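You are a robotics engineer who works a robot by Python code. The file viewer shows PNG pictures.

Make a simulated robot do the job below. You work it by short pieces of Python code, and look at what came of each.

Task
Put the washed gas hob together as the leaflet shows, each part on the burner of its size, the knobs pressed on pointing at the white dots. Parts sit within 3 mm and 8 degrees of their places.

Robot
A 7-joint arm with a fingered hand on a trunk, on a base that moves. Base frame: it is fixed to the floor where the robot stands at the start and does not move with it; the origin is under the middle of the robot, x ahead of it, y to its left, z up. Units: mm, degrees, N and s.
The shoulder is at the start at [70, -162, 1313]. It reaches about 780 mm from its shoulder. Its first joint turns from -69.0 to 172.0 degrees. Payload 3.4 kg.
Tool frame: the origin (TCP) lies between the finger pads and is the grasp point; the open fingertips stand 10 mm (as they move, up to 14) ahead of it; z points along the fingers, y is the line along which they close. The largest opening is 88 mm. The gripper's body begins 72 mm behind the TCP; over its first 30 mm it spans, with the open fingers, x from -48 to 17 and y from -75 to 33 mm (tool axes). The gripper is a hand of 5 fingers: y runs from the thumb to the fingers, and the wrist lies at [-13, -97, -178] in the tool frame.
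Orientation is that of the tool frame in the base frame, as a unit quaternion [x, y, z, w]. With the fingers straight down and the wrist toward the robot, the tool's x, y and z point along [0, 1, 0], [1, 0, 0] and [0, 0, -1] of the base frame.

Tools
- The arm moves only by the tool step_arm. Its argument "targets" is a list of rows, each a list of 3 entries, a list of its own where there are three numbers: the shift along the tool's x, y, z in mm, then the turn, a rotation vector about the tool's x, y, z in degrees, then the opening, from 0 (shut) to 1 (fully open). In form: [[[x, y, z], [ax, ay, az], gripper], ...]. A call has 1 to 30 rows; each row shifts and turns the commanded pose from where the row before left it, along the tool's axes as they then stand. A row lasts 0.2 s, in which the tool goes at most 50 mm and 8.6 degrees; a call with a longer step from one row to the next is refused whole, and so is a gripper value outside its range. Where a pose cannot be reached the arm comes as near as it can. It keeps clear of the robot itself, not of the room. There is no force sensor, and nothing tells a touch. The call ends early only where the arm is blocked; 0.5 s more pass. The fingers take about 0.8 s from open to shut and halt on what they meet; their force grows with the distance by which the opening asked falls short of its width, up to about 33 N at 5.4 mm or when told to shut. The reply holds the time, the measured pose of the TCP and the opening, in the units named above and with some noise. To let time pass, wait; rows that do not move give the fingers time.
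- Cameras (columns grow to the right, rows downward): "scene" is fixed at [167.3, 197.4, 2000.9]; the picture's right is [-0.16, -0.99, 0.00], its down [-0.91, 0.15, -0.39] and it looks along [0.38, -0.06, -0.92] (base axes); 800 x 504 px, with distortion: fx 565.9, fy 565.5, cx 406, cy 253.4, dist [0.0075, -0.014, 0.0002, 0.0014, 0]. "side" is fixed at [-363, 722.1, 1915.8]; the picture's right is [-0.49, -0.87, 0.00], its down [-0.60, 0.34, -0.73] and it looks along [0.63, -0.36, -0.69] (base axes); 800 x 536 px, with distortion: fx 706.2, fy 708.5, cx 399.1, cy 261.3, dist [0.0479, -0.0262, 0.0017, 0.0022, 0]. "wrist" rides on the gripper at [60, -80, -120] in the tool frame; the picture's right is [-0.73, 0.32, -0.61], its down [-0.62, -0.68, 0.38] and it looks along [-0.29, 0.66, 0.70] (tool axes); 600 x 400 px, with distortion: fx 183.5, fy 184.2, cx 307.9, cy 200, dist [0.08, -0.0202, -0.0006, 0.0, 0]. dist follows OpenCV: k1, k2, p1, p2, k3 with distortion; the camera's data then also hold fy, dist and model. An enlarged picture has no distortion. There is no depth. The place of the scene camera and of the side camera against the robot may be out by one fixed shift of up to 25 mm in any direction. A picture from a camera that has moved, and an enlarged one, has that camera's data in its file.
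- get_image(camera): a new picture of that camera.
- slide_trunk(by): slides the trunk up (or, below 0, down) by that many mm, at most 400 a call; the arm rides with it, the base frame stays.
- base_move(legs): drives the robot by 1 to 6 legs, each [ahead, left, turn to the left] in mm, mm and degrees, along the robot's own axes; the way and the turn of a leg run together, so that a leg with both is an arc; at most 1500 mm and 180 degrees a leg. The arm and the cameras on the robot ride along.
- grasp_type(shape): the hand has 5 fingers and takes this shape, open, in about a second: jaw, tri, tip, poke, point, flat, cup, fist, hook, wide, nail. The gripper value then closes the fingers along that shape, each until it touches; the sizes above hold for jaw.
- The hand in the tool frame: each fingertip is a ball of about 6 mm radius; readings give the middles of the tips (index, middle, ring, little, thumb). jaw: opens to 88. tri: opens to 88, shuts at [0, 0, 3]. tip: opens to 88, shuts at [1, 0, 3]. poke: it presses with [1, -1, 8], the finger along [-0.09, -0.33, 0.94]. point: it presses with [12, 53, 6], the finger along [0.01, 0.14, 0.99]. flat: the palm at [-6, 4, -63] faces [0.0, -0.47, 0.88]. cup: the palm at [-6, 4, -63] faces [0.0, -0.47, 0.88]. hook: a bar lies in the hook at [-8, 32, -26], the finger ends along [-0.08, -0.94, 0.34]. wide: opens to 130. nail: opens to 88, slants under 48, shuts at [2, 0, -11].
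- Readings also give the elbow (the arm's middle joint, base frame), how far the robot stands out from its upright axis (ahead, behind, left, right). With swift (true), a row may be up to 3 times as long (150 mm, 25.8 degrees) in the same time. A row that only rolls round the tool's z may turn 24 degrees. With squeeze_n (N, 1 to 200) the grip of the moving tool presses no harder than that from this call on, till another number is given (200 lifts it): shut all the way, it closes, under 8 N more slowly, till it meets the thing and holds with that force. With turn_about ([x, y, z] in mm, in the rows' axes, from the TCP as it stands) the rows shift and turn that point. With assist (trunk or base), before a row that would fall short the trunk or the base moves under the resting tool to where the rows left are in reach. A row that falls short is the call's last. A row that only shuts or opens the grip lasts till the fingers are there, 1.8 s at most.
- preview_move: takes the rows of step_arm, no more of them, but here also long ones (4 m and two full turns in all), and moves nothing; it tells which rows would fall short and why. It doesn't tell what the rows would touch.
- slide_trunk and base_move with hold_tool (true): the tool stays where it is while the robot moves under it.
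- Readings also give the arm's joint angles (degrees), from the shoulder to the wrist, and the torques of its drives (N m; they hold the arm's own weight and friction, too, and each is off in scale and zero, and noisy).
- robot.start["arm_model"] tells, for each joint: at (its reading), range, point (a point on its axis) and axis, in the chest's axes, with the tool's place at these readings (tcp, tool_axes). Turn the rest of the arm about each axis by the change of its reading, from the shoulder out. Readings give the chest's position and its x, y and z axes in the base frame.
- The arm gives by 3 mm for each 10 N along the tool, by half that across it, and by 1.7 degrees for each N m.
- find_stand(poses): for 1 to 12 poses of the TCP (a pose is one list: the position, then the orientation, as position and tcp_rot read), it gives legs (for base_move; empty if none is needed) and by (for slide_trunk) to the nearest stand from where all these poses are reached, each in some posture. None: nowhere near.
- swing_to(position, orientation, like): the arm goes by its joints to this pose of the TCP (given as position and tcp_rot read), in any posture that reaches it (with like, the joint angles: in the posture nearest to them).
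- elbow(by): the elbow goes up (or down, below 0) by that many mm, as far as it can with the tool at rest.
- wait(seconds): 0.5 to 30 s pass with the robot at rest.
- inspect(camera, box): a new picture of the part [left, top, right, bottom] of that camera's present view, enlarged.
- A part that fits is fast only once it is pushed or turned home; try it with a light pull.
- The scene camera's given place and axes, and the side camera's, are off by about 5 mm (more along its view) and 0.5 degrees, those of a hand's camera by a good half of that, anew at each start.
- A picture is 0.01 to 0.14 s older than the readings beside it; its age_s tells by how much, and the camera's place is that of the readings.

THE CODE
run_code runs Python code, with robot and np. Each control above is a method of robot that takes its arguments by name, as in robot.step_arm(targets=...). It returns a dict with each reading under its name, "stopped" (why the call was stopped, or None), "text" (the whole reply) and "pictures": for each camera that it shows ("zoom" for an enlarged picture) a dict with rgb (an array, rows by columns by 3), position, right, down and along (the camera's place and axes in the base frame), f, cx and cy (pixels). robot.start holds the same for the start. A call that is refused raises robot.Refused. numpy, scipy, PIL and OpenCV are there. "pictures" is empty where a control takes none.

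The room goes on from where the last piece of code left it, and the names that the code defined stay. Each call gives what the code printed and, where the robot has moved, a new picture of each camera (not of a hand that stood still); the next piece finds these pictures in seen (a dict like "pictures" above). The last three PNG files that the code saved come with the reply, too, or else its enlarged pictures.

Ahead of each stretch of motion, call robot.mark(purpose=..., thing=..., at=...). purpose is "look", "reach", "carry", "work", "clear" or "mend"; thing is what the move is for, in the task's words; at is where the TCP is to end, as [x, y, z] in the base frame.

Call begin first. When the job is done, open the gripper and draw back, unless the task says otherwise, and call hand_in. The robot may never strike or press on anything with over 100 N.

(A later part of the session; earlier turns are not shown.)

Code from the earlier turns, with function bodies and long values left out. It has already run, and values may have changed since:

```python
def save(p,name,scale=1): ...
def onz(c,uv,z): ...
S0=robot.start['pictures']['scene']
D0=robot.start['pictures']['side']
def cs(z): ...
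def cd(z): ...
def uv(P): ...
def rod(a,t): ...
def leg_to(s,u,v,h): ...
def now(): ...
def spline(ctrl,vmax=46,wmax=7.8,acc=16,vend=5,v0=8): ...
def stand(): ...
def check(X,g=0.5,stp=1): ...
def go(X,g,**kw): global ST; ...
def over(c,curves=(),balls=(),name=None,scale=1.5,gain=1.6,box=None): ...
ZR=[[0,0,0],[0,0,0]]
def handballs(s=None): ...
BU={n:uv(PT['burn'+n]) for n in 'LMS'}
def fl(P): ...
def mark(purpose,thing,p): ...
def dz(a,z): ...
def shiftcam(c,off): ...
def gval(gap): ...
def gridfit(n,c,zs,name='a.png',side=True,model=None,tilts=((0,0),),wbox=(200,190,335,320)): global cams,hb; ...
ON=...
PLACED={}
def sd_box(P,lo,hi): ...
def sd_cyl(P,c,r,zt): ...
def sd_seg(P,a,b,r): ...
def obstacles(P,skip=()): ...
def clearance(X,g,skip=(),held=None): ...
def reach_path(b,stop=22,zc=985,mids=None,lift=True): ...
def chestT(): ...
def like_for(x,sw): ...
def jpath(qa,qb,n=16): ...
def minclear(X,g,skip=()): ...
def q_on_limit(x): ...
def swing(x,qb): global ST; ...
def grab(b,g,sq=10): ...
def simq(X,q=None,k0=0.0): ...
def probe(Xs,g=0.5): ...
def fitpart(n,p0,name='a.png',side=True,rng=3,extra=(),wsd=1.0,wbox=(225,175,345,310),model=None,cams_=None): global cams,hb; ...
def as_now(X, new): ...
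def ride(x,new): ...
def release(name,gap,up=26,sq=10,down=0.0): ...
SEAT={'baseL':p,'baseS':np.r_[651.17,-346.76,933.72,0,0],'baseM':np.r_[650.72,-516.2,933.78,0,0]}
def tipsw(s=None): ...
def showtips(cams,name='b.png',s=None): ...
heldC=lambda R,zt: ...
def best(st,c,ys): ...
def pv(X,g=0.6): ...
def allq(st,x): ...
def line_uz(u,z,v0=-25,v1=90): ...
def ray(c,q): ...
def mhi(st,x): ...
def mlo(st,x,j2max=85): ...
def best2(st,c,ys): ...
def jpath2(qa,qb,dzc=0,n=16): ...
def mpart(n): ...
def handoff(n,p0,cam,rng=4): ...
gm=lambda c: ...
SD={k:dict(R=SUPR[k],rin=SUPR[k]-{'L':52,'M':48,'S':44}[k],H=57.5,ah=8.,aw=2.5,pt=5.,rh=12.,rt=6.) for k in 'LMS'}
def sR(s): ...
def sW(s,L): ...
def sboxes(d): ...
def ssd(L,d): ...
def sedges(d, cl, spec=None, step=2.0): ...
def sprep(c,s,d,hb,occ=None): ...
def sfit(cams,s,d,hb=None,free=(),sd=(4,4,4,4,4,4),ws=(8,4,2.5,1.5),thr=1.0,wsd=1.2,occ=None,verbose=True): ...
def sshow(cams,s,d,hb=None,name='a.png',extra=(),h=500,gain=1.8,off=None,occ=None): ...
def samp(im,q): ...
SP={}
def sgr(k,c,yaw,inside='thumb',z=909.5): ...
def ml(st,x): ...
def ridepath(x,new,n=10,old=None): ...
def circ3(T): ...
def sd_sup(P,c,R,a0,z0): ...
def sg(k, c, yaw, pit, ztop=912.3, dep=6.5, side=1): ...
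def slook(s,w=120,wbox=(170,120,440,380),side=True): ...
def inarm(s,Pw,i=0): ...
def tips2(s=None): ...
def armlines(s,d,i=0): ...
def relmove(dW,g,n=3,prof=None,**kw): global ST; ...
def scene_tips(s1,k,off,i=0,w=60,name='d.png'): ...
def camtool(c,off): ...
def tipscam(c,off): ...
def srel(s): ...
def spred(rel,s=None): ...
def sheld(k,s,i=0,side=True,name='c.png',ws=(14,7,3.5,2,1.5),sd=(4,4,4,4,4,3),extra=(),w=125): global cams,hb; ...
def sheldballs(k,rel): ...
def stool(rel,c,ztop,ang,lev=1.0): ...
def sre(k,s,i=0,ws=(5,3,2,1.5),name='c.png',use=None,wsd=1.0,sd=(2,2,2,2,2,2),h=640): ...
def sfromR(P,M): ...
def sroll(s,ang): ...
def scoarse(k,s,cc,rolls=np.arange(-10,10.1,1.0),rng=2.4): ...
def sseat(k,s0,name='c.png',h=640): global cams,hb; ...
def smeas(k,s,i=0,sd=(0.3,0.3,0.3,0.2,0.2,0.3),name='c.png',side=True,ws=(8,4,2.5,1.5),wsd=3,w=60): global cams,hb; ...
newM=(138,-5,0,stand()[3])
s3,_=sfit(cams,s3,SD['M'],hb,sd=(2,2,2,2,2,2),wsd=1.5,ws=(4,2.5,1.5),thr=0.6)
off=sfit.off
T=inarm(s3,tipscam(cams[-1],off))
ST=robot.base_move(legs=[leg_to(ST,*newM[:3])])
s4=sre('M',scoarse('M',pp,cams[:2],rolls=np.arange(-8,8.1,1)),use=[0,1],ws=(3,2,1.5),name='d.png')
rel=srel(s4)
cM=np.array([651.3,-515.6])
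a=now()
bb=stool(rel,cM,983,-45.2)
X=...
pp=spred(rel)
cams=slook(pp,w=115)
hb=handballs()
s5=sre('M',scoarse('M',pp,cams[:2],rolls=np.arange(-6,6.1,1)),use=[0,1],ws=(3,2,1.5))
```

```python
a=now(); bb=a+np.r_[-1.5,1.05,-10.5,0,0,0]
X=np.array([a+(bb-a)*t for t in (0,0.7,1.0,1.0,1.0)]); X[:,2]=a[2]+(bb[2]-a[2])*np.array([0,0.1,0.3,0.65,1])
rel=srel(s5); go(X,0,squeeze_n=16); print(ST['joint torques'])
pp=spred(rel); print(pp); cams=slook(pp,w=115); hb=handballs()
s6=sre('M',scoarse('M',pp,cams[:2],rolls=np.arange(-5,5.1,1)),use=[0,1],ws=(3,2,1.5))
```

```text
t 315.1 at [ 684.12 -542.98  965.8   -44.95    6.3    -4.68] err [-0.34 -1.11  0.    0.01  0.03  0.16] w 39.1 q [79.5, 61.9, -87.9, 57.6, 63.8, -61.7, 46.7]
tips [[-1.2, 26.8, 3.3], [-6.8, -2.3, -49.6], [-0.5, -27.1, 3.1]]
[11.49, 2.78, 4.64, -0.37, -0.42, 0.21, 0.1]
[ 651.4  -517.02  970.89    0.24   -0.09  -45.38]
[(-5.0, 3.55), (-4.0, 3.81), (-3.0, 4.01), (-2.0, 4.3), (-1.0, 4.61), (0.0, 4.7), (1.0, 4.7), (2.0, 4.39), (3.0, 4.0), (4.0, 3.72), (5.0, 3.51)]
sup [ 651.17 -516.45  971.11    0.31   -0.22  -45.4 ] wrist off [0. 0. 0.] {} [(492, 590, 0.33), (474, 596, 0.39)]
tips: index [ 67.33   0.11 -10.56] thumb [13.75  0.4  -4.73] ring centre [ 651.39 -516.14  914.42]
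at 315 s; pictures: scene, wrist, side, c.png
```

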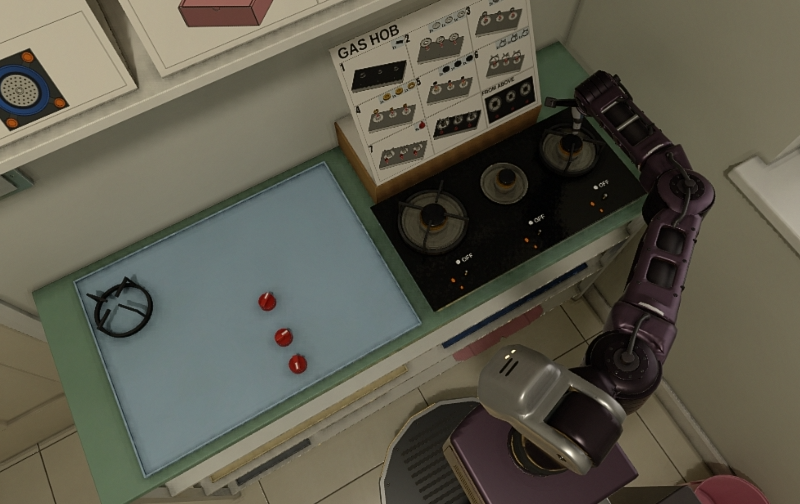

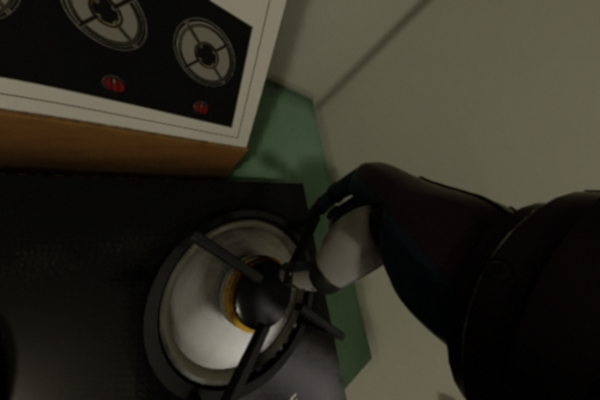

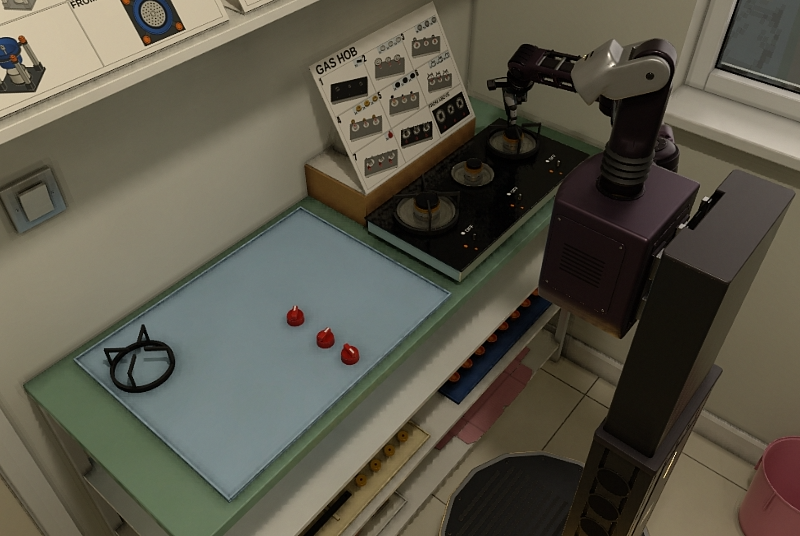

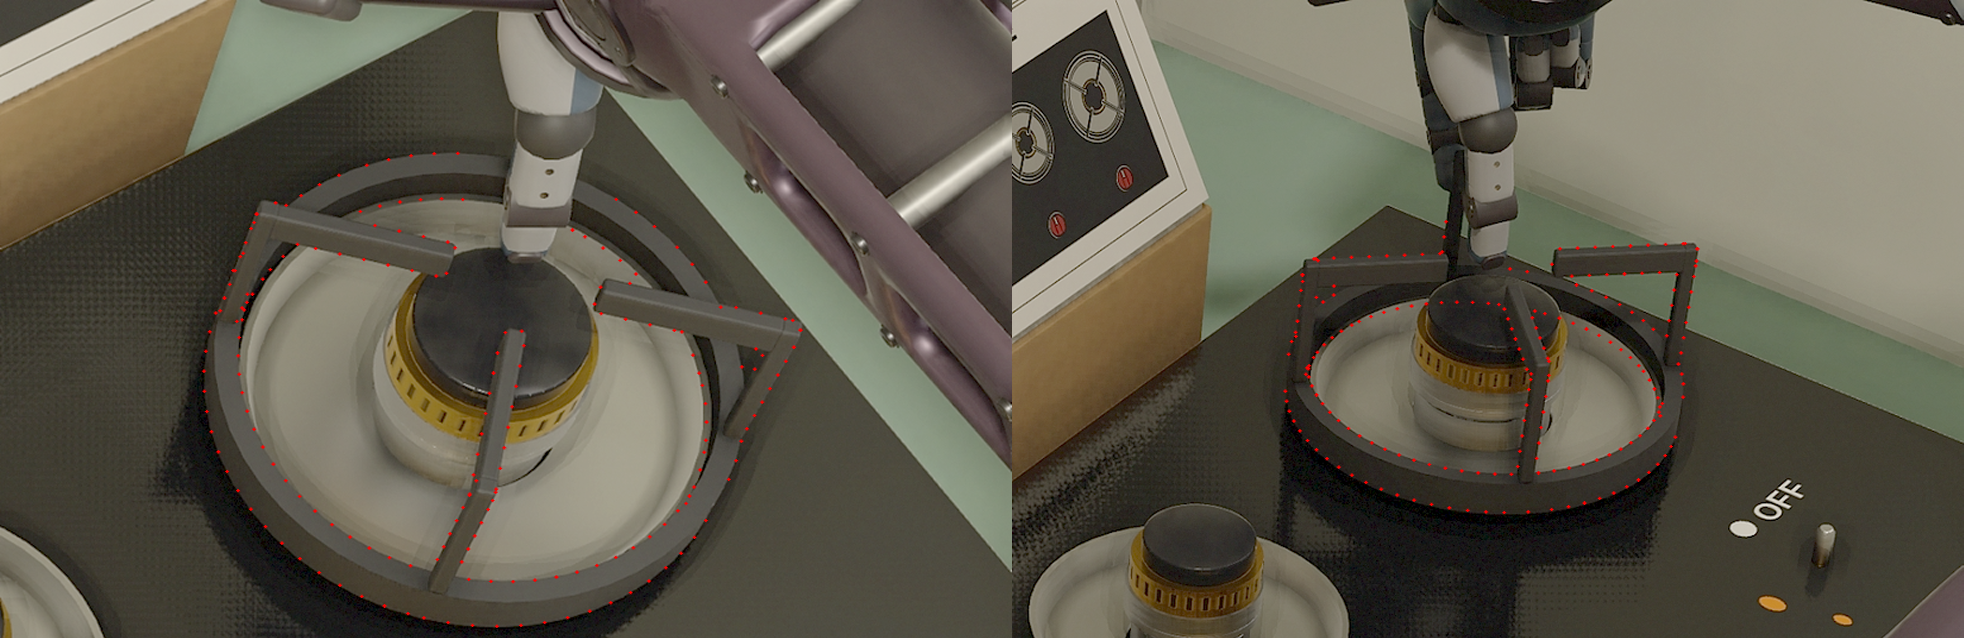

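```python
a=now(); d=np.r_[0,0.3,-6.2,0,0,0]
go(np.array([a,a+d*np.r_[1,1,0.5,1,1,1],a+d]),0,squeeze_n=16); print(ST['joint torques'])
s7=sseat('M',np.r_[651.3,-516,965.2,0,0,-45.4])
```

```text
t 315.8 at [ 683.43 -541.97  959.2   -44.96    6.32   -4.93] err [-0.69  0.71 -0.4  -0.02  0.03 -0.26] w 39.1 q [78.8, 61.8, -87.9, 57.6, 63.7, -61.2, 47.2]
tips [[-1.2, 26.8, 3.3], [-6.8, -2.3, -49.6], [-0.5, -27.1, 3.1]]
[11.17, 1.93, 4.62, -0.07, -0.36, 0.31, 0.07]
sup [ 650.91 -515.12  965.68   -0.06   -0.06  -45.34] wrist off [0. 0. 0.] {} [(385, 419, 0.3), (374, 402, 0.31)]
off burner centre [-0.    1.21]
at 316 s; pictures: scene, wrist, side, c.png
```

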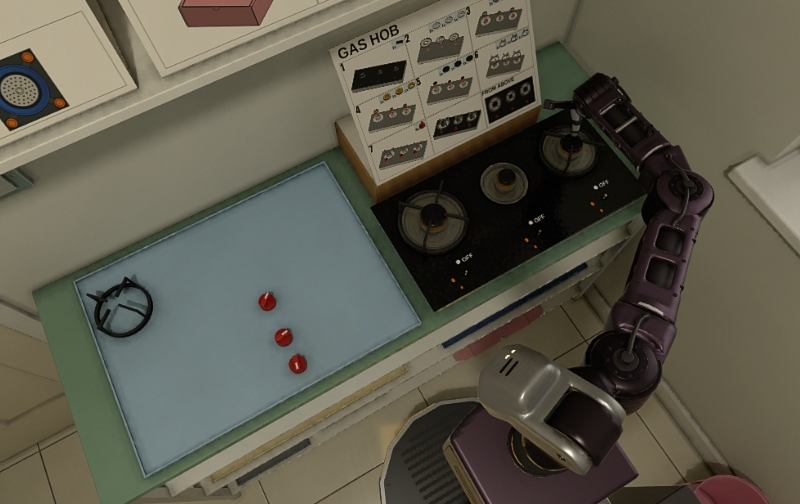

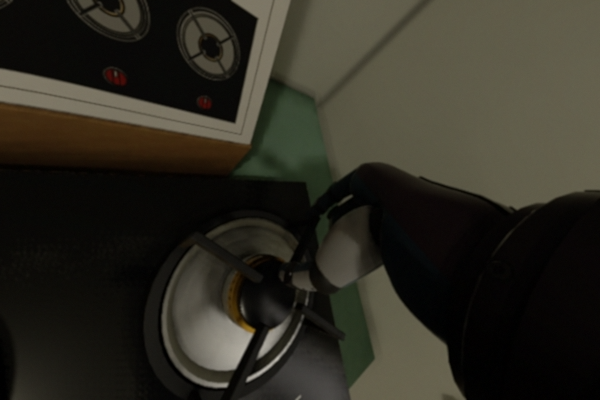

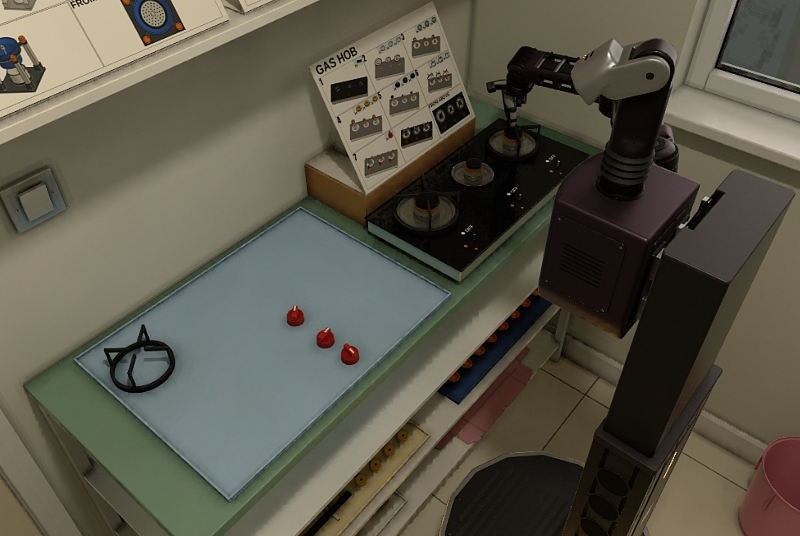

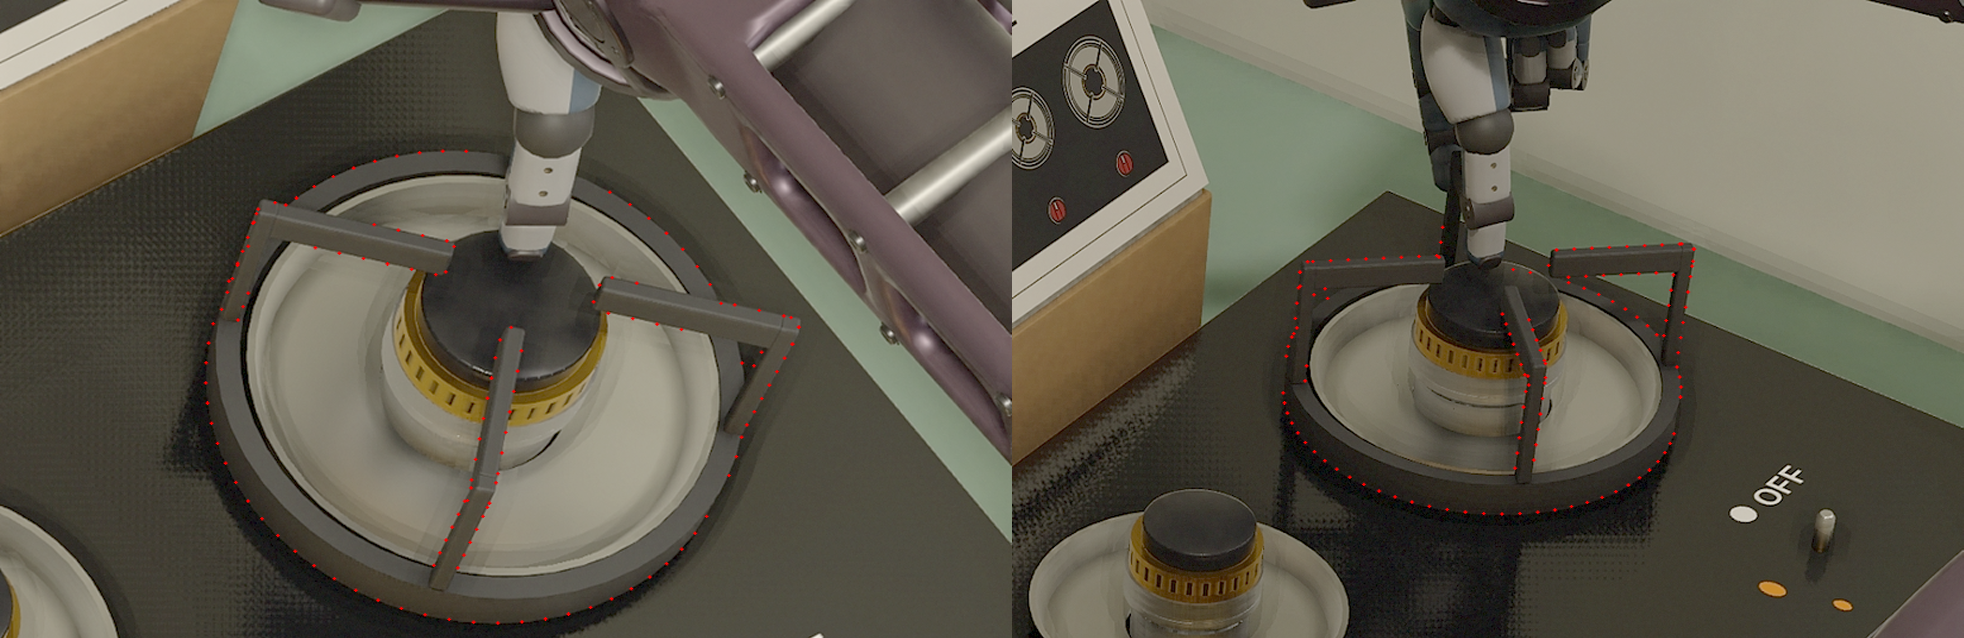

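```python
release('medium pan support',57,up=44,sq=16,down=0.5)
SEAT['supM']=sseat('M',np.r_[651,-515.4,965.2,0,0,-45.4]); ON['supM']=False; PLACED['supM']=1
C0=cs(S0); D0_=cd(D0)
print([np.round(uv(onz(C0,q,0)[0])) for q in ([0,476],[90,446],[0,504],[95,500])],[np.round(uv(onz(D0_,q,0)[0])) for q in ([110,535],[60,470],[200,535])])
z0=stand()[3]
for st in [(180,340,20,z0),(180,380,15,z0),(180,400,20,z0),(180,420,10,z0),(180,460,5,z0),(180,340,28,z0),(180,300,28,z0)]:
    b=sg('S',SP['S'],SP['S'][5],5.5); print(st[:3],mlo(st,b),mlo(st,dz(b,130)))
for st in [(180,250,15,z0),(180,280,12,z0),(180,300,10,z0),(180,340,5,z0)]:
    b=sg('S',SP['S'],SP['S'][5],5.5,side=-1); print('index in',st[:3],mlo(st,b),mlo(st,dz(b,130)))
for st in [(135,0,0,z0),(160,40,0,z0),(170,70,0,z0)]:
    print(st[:3],[(mlo(st,x),mlo(st,dz(x,75))) for x in (sg('S',BU['S'],44.8,5.5,964.9),sg('S',BU['S'],44.8,5.5,964.9,side=-1))])
```

```text
t 318.2 at [ 681.23 -542.42 1005.    -44.97    6.42   -4.87] err  w 57.2 q [83.4, 63.3, -85.8, 59.7, 63.5, -67.3, 44.7]
tips [[0.1, 34.0, 2.4], [-7.3, -2.7, -40.1], [-0.7, -35.3, 2.7]]
sup [ 650.12 -515.44  965.31   -0.11   -0.1   -44.65] wrist off [0. 0. 0.] {} [(406, 445, 0.31), (449, 484, 0.31)]
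off burner centre [-0.8   0.89]
[array([ 931., 1294.,    0.]), array([ 874., 1003.,    0.]), array([ 846., 1316.,    0.]), array([ 704., 1041.,    0.])] [array([1128.,  619.,   -0.]), array([1418.,  598.,   -0.]), array([934., 461.,   0.])]
(180, 340, 20) (12, [63, 1, -21, 32, 26, -62, -13]) (25, [93, 16, -100, 46, 95, -54, 8])
(180, 380, 15) (13, [62, 0, -22, 34, 28, -63, -17]) (26, [93, 15, -100, 47, 96, -54, 5])
(180, 400, 20) (29, [71, 23, -79, 49, 73, -50, 4]) (32, [100, 26, -112, 59, 102, -48, 9])
(180, 420, 10) (12, [62, -2, -23, 32, 30, -63, -21]) (25, [93, 13, -100, 46, 99, -54, 0])
(180, 460, 5) (8, [64, -4, -23, 28, 33, -62, -26]) (23, [91, 11, -95, 43, 97, -56, -6])
(180, 340, 28) (29, [71, 26, -78, 49, 69, -51, 10]) (32, [100, 29, -113, 59, 99, -49, 15])
(180, 300, 28) (16, [60, 6, -19, 37, 24, -64, -9]) (28, [98, 21, -111, 49, 101, -50, 13])
index in (180, 250, 15) (34, [72, 12, -90, 60, 54, -40, 34]) (37, [96, 15, -105, 69, 75, -42, 39])
index in (180, 280, 12) (36, [72, 13, -90, 62, 55, -40, 32]) (38, [96, 16, -106, 72, 75, -42, 37])
index in (180, 300, 10) (36, [72, 14, -90, 64, 56, -40, 30]) (39, [96, 16, -106, 73, 76, -41, 36])
index in (180, 340, 5) (36, [72, 13, -90, 64, 59, -39, 25]) (38, [94, 16, -101, 74, 76, -43, 29])
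(135, 0, 0) [((33, [90, 61, -108, 75, 117, -48, -43]), (27, [107, 61, -117, 77, 121, -54, -40])), ((34, [73, 76, -89, 80, 126, -46, -60]), (30, [108, 78, -117, 84, 129, -51, -55]))]
(160, 40, 0) [((31, [91, 66, -108, 75, 120, -50, -49]), (25, [110, 67, -121, 77, 123, -56, -46])), ((30, [65, 80, -80, 77, 130, -51, -68]), (22, [94, 83, -100, 81, 127, -58, -59]))]
(170, 70, 0) [((29, [96, 67, -118, 71, 128, -50, -58]), (22, [111, 69, -123, 74, 126, -58, -52])), ((25, [78, 81, -97, 71, 138, -53, -76]), (21, [115, 83, -125, 75, 135, -60, -68]))]
at 318 s; pictures: scene, wrist, side, c.png
```

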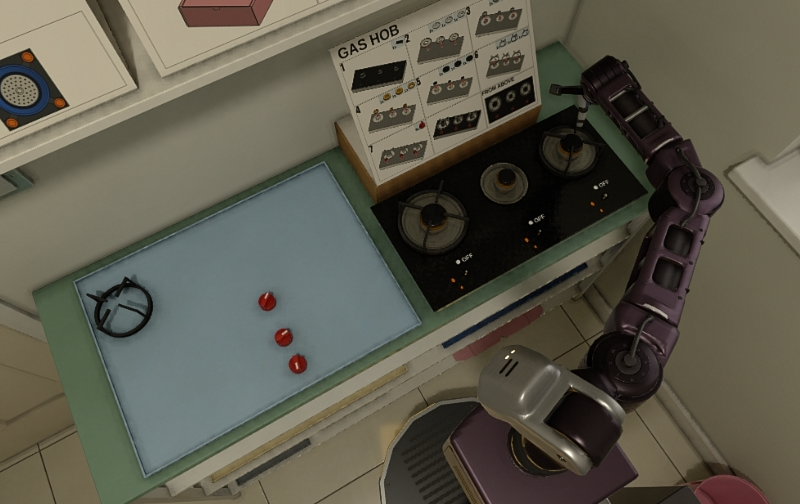

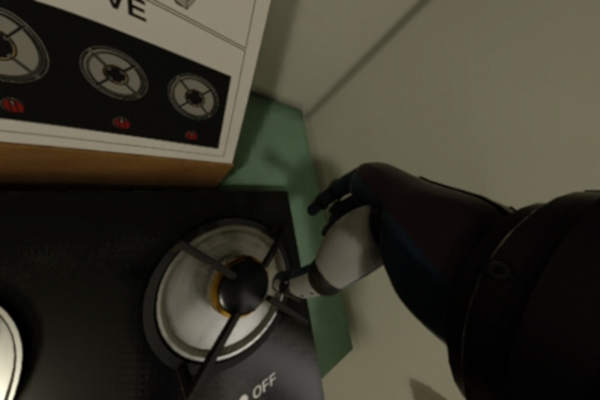

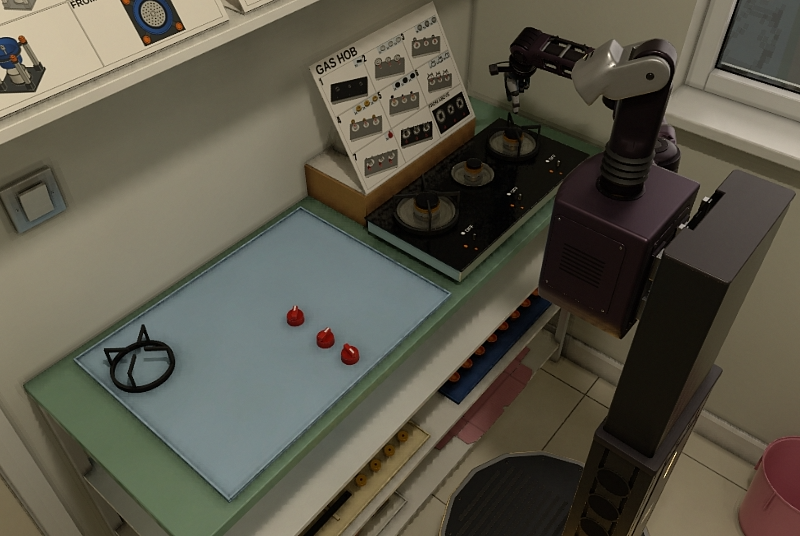

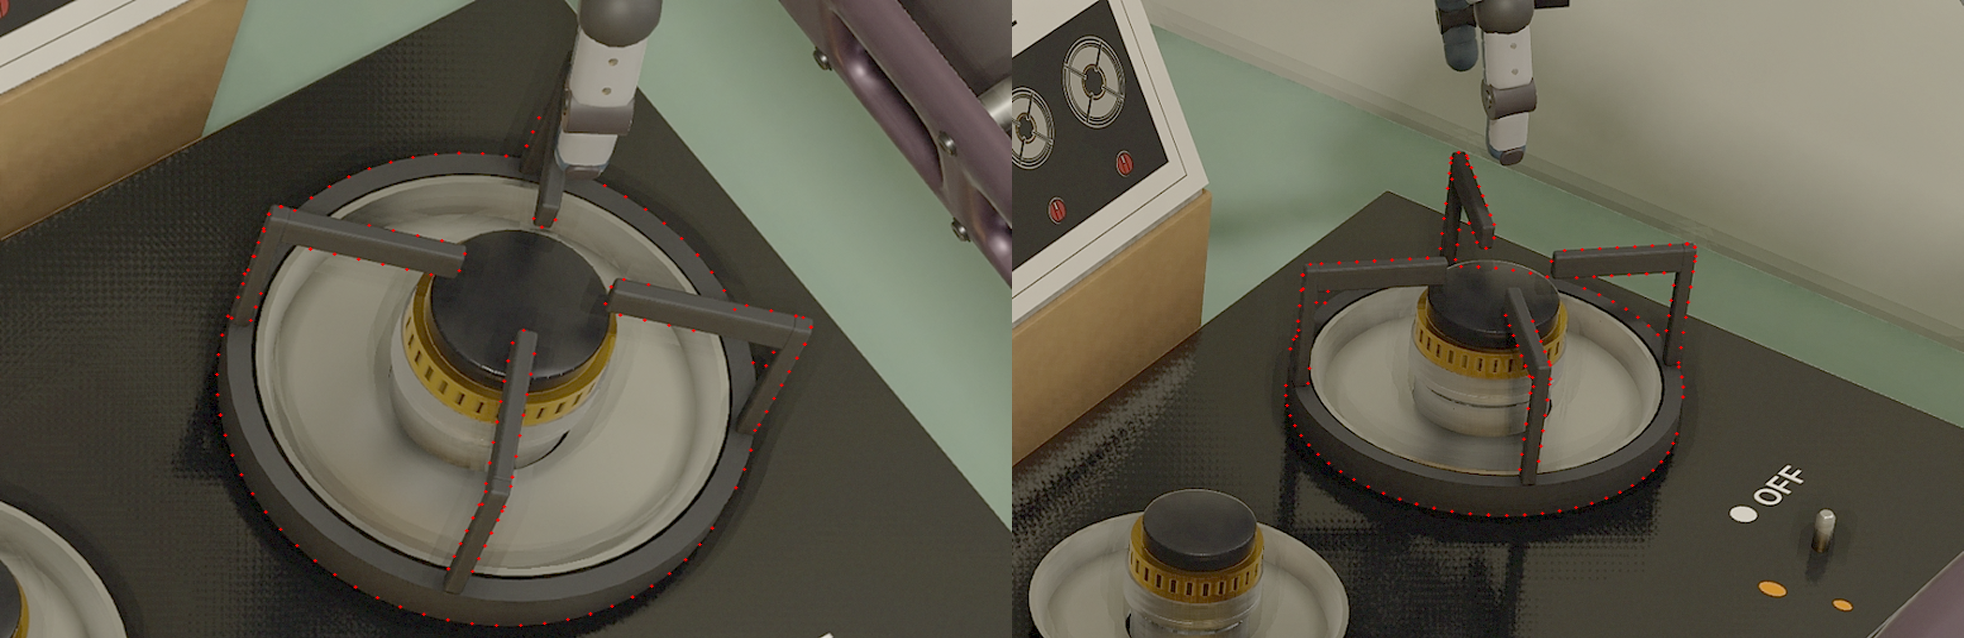

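```python
b=sg('S',SP['S'],SP['S'][5],5.5,side=-1); print(b)
new=(179,330,5,z0); endp=np.r_[760,400,990,42,-5,0]; pre=ridepath(endp,stand(),old=new)[-1]; print(pre,mlo(new,b))
a=now()
X=spline([a,a+np.r_[0,14,6,0,0,0],np.r_[672,-350,1018,-12,0,-2],np.r_[680,-130,1015,22,-4,0],pre],vmax=46,acc=14,vend=10)
g=np.linspace(gval(57),gval(54),len(X)-1); check(X,g); clearance(X,g); print(minclear(ridepath(pre,new),gval(54)))
```

```text
[793.99 457.79 906.35  42.26  -5.5    0.  ]
[726.93   0.87 990.    36.65  -5.     0.  ] (34, [72, 11, -90, 62, 60, -38, 24])
rows 15 margins [13, 12, 12, 12, 13, 14, 16, 17, 19, 21, 23, 25, 28, 30, 32, 33]
every row is in reach
clear [((26, 0.0), 'psupM')]
(71, 'supS')
at 318 s; pictures: scene, wrist, side
```

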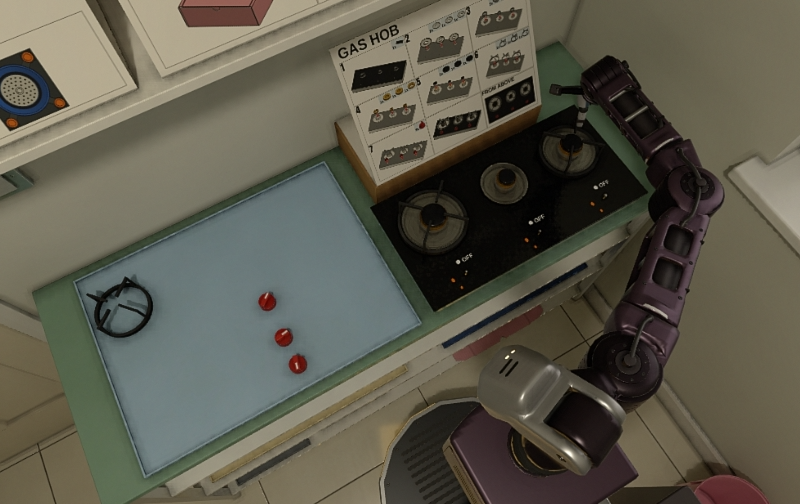

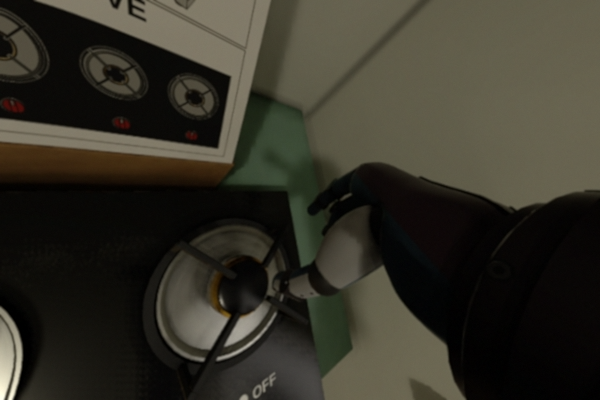

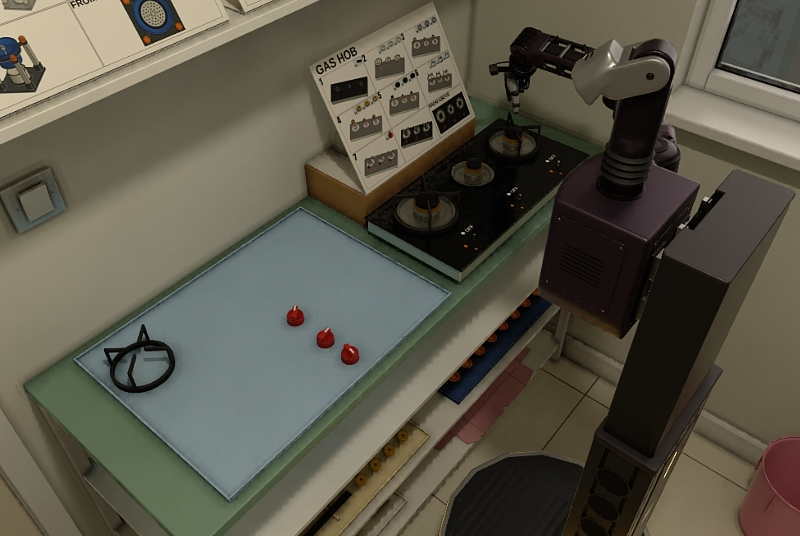

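```python
mark('reach','small pan support',b)
go(X,g)
if not ST['stopped'] and np.linalg.norm(now()[:3]-pre[:3])<8:
    ST=robot.base_move(legs=[leg_to(ST,*new[:3])]); print(ST['stopped'],ST['time'],now(),stand())
    a=now(); X=spline([a,np.r_[a[:2]*0.3+b[:2]*0.7,a[2]-12,(a[3:]+b[3:])/2],dz(b,44),dz(b,24)],vend=4)
    check(X,gval(54)); clearance(X,gval(54)); go(X,gval(54))
    s1,off,T=smeas('S',SP['S'],i=2)
```

```text
t 321.6 at [730.22   0.45 989.1   36.35  -5.43  -0.18] err [ 3.29 -0.43 -0.9  -0.31 -0.43 -0.18] w 53.4 q [80.7, 26.8, -89.6, 87.7, 59.6, -48.4, 33.7]
tips [[-0.2, 32.3, 2.9], [-7.3, -2.7, -40.1], [-0.3, -33.4, 3.4]]
None 324.2 [759.29 393.96 990.4   41.91  -5.34  -0.11] (np.float64(175.6631150338807), np.float64(323.1210454560235), np.float64(5.2297464423178255), np.float64(1227.9))
rows 5 margins [34, 34, 37, 36, 34, 33]
every row is in reach
clear [((7, 5.0), 'supS')]
t 325.7 at [795.01 455.62 928.5   42.25  -5.48   0.26] err [ 1.03 -2.16 -1.85 -0.01  0.02  0.26] w 53.4 q [74.6, 10.4, -89.6, 61.9, 61.8, -40.3, 23.8]
tips [[-0.2, 32.3, 2.9], [-7.3, -2.7, -40.1], [-0.3, -33.4, 3.4]]
sup [820.6  482.53 912.39  -0.01  -0.14  42.25] wrist off [-3.03 -0.82  1.21] {} [(232, 251, 0.31), (509, 536, 0.31), (394, 433, 0.44)]
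tips in arm frame: index [ 2.8   5.25 16.4 ] thumb [68.13  5.19  9.43]
at 326 s; pictures: scene, wrist, side, c.png
```

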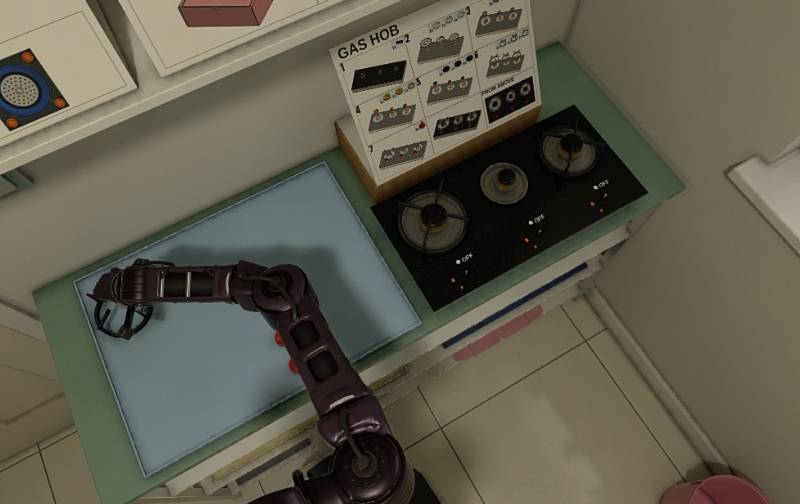

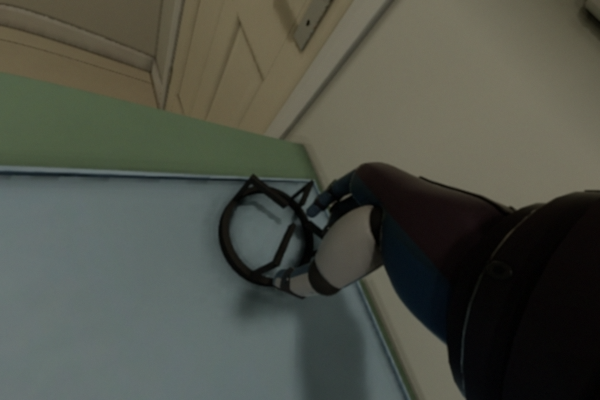

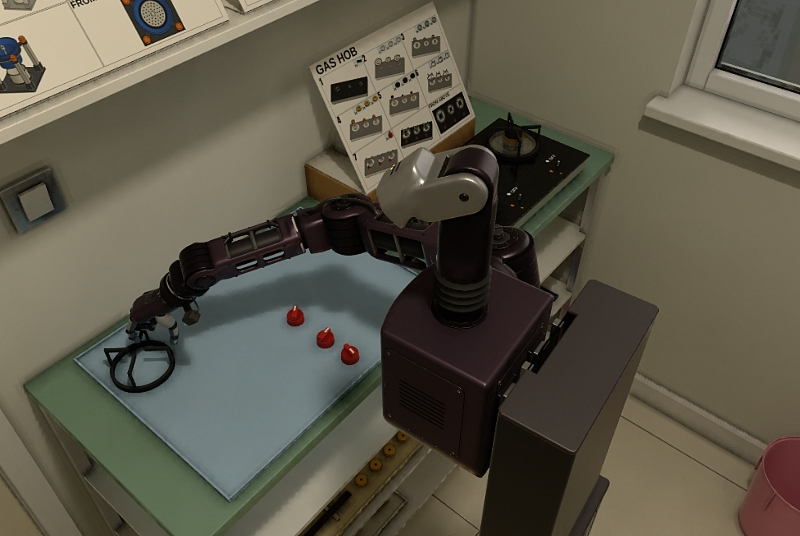

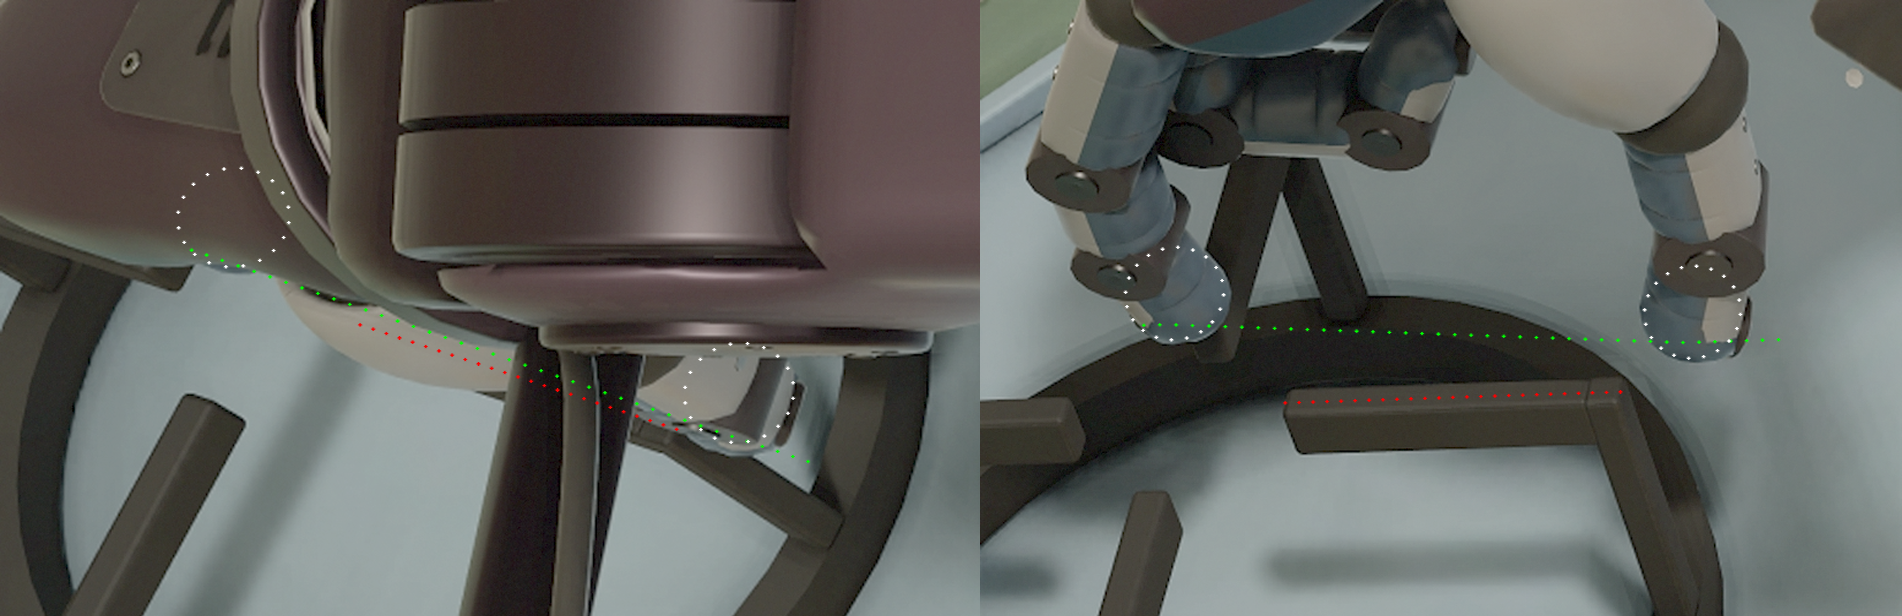

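```python
print(now(), stand(), s1)
```

```text
[795.01 455.62 928.5   42.25  -5.48   0.26] (np.float64(175.7445394969771), np.float64(322.769804716915), np.float64(5.224590731444021), np.float64(1227.9)) [820.6  482.53 912.39  -0.01  -0.14  42.25]
at 326 s; pictures: none, as the robot has not moved
```

```python
d=sR(s1)@rod([0,0,1],np.pi)@np.array([+0.5,-4.5,-22.6])
mark('reach','small pan support',uv(np.array(ST['position'])+d))
relmove(d,gval(54),prof=[(0.6,0.2),(1,0.5),(1,0.82),(1,1)])
s1,off,T=smeas('S',SP['S'],i=2)
```

```text
t 327.5 [792.09 459.5  906.3   42.25  -5.48   0.26] w 53.4 None [[-0.2, 32.3, 2.9], [-0.3, -33.4, 3.4]]
sup [820.58 482.54 912.39  -0.01  -0.15  42.24] wrist off [-2.38 -0.73  1.32] {} [(212, 230, 0.33), (450, 478, 0.31), (336, 361, 0.31)]
tips in arm frame: index [ 2.87  0.76 -6.94] thumb [ 68.21   0.87 -13.87]
at 328 s; pictures: scene, wrist, side, c.png
```

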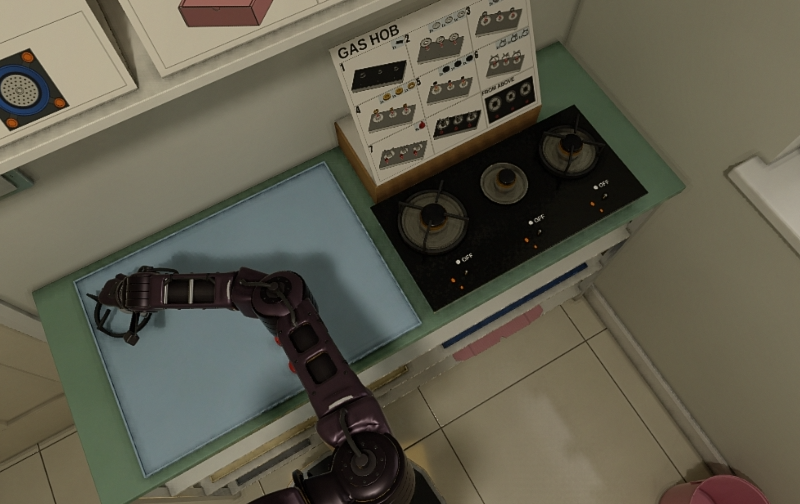

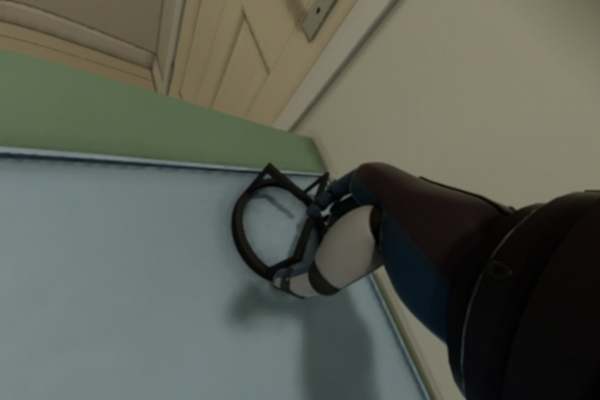

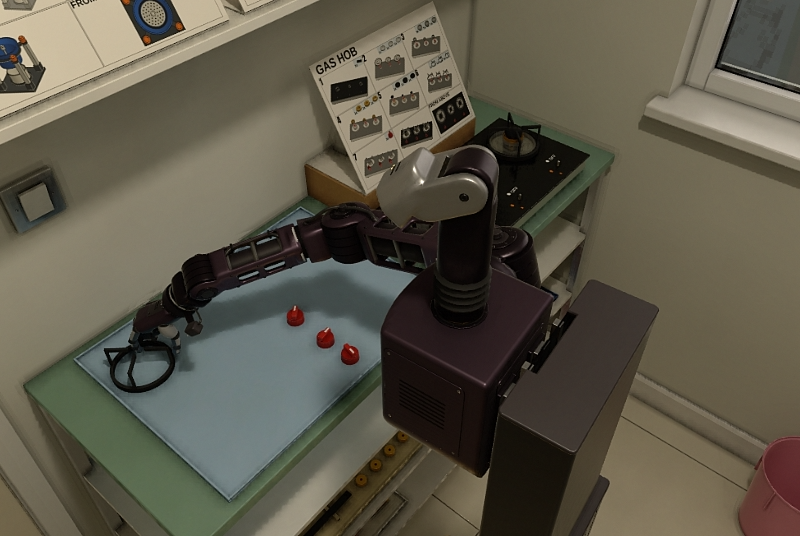

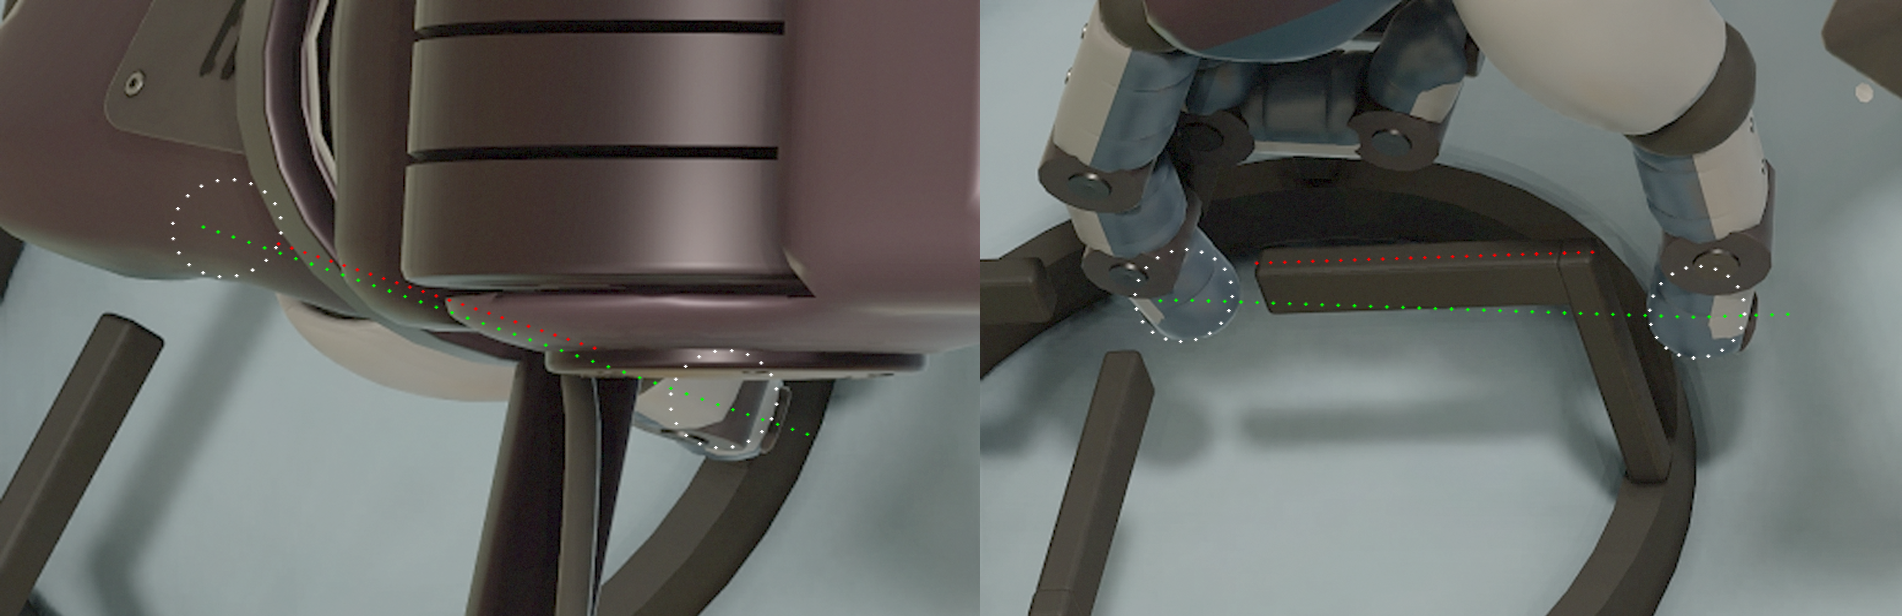

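```python
ST=robot.step_arm(targets=[ZR+[0.0]],squeeze_n=16); print(ST['gripper_width'],ST['fingertips'],now())
s2,off,T=smeas('S',s1,i=2,sd=(2,2,1,1,1,2))
```

```text
36.2 [[1.1, 23.5, 2.9], [-7.4, -2.8, -45.4], [-19.9, -6.0, -51.2], [-29.3, -7.3, -56.0], [0.9, -27.5, 3.3]] [792.15 459.37 906.2   42.25  -5.48   0.26]
sup [819.55 482.08 912.44  -0.07  -0.16  42.5 ] wrist off [-2.24 -0.5   1.22] {} [(208, 230, 0.3), (434, 456, 0.32), (326, 358, 0.31)]
tips in arm frame: index [10.79  0.01 -7.79] thumb [ 61.51  -0.04 -13.16]
at 329 s; pictures: scene, wrist, side, c.png
```

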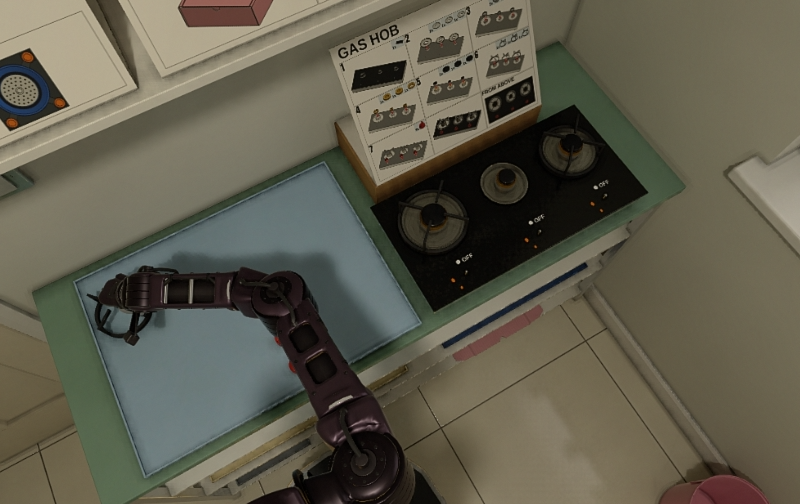

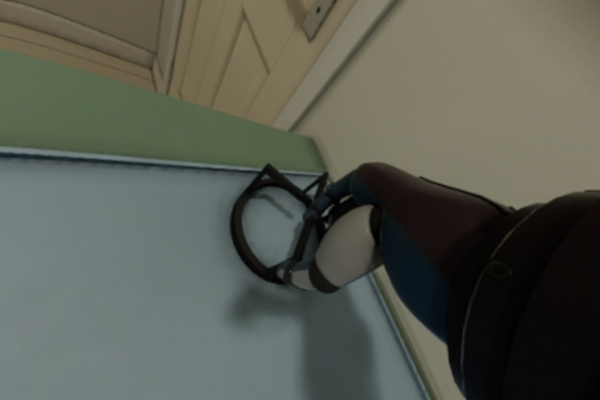

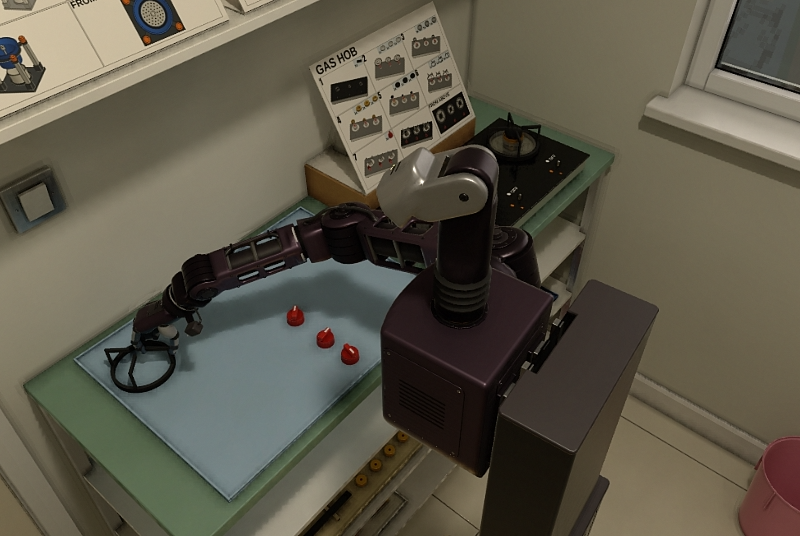

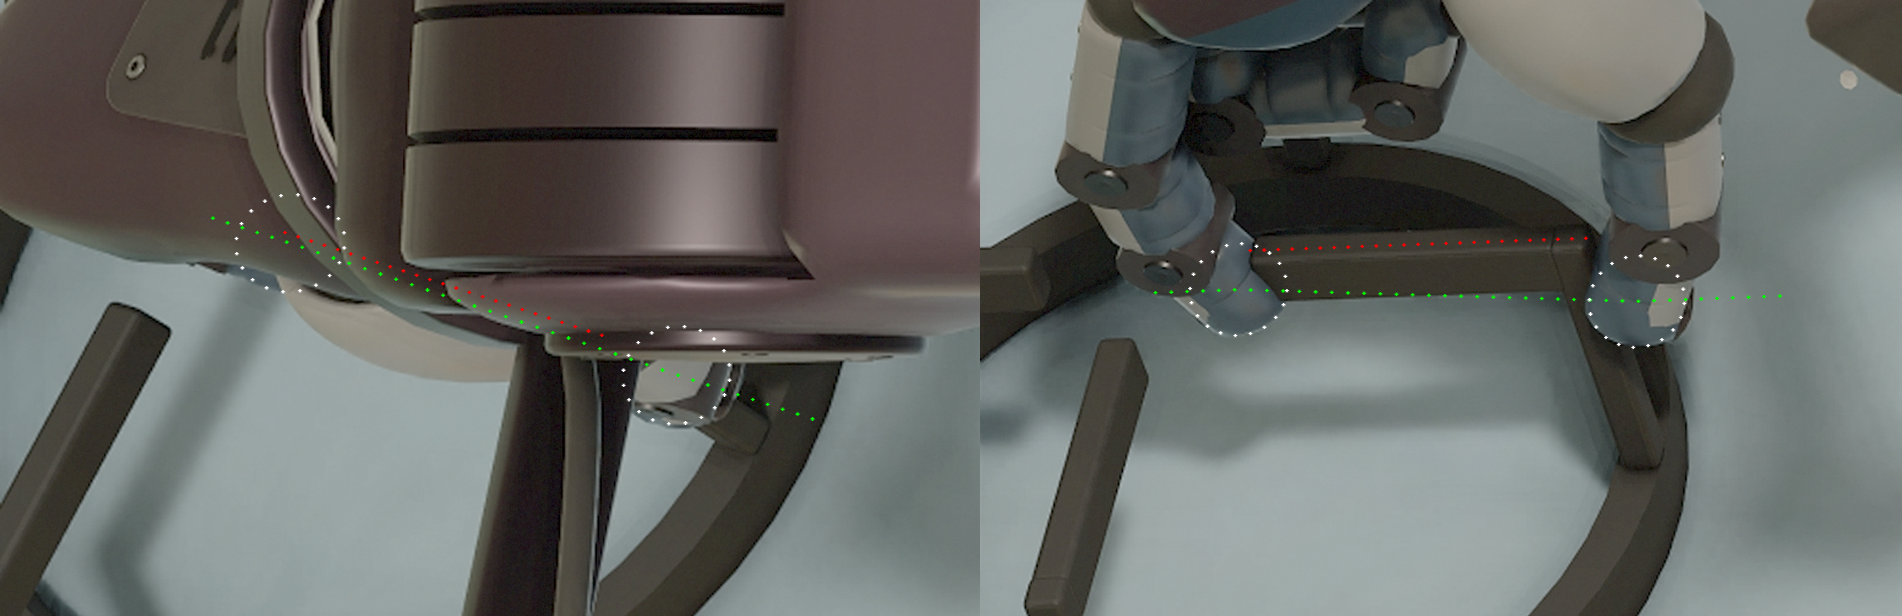

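```python
print(SD['S'])
rel=srel(s2); a=now()
pl=sg('S',BU['S'],44.8,5.5,964.9,side=-1); print(pl)
mark('carry','small pan support',pl)
go(np.array([a,dz(a,3),dz(a,8),dz(a,13)]),0,squeeze_n=16)
s3=sheld('S',spred(rel),i=2)
```

```text
{'R': 58.2, 'rin': 14.2, 'H': 56.7, 'ah': 7.85, 'aw': 2.3, 'pt': 4.4, 'rh': 10.8, 'rt': 6.27}
[ 626.1  -372.29  958.95   44.8    -5.5     0.  ]
t 330.2 at [791.7  459.87 919.8   42.26  -5.4    0.12] err [-0.46  0.49  0.6   0.01  0.08 -0.14] w 35.8 q [73.4, 9.9, -89.3, 61.6, 60.3, -40.1, 24.4]
tips [[0.6, 24.1, 4.2], [-7.2, -2.9, -48.3], [0.9, -27.5, 3.3]]
sup [819.09 482.56 925.77  -0.43   0.43  43.46] wrist off [-1.69 -1.02 -0.38] {} [(195, 228, 0.35), (440, 458, 0.32), (333, 351, 0.31)]
tips in arm frame: index [ 9.92  0.98 -8.28] thumb [ 61.29  -0.52 -12.94] ring centre [818.66 482.14 869.08]
at 330 s; pictures: scene, wrist, side, c.png
```

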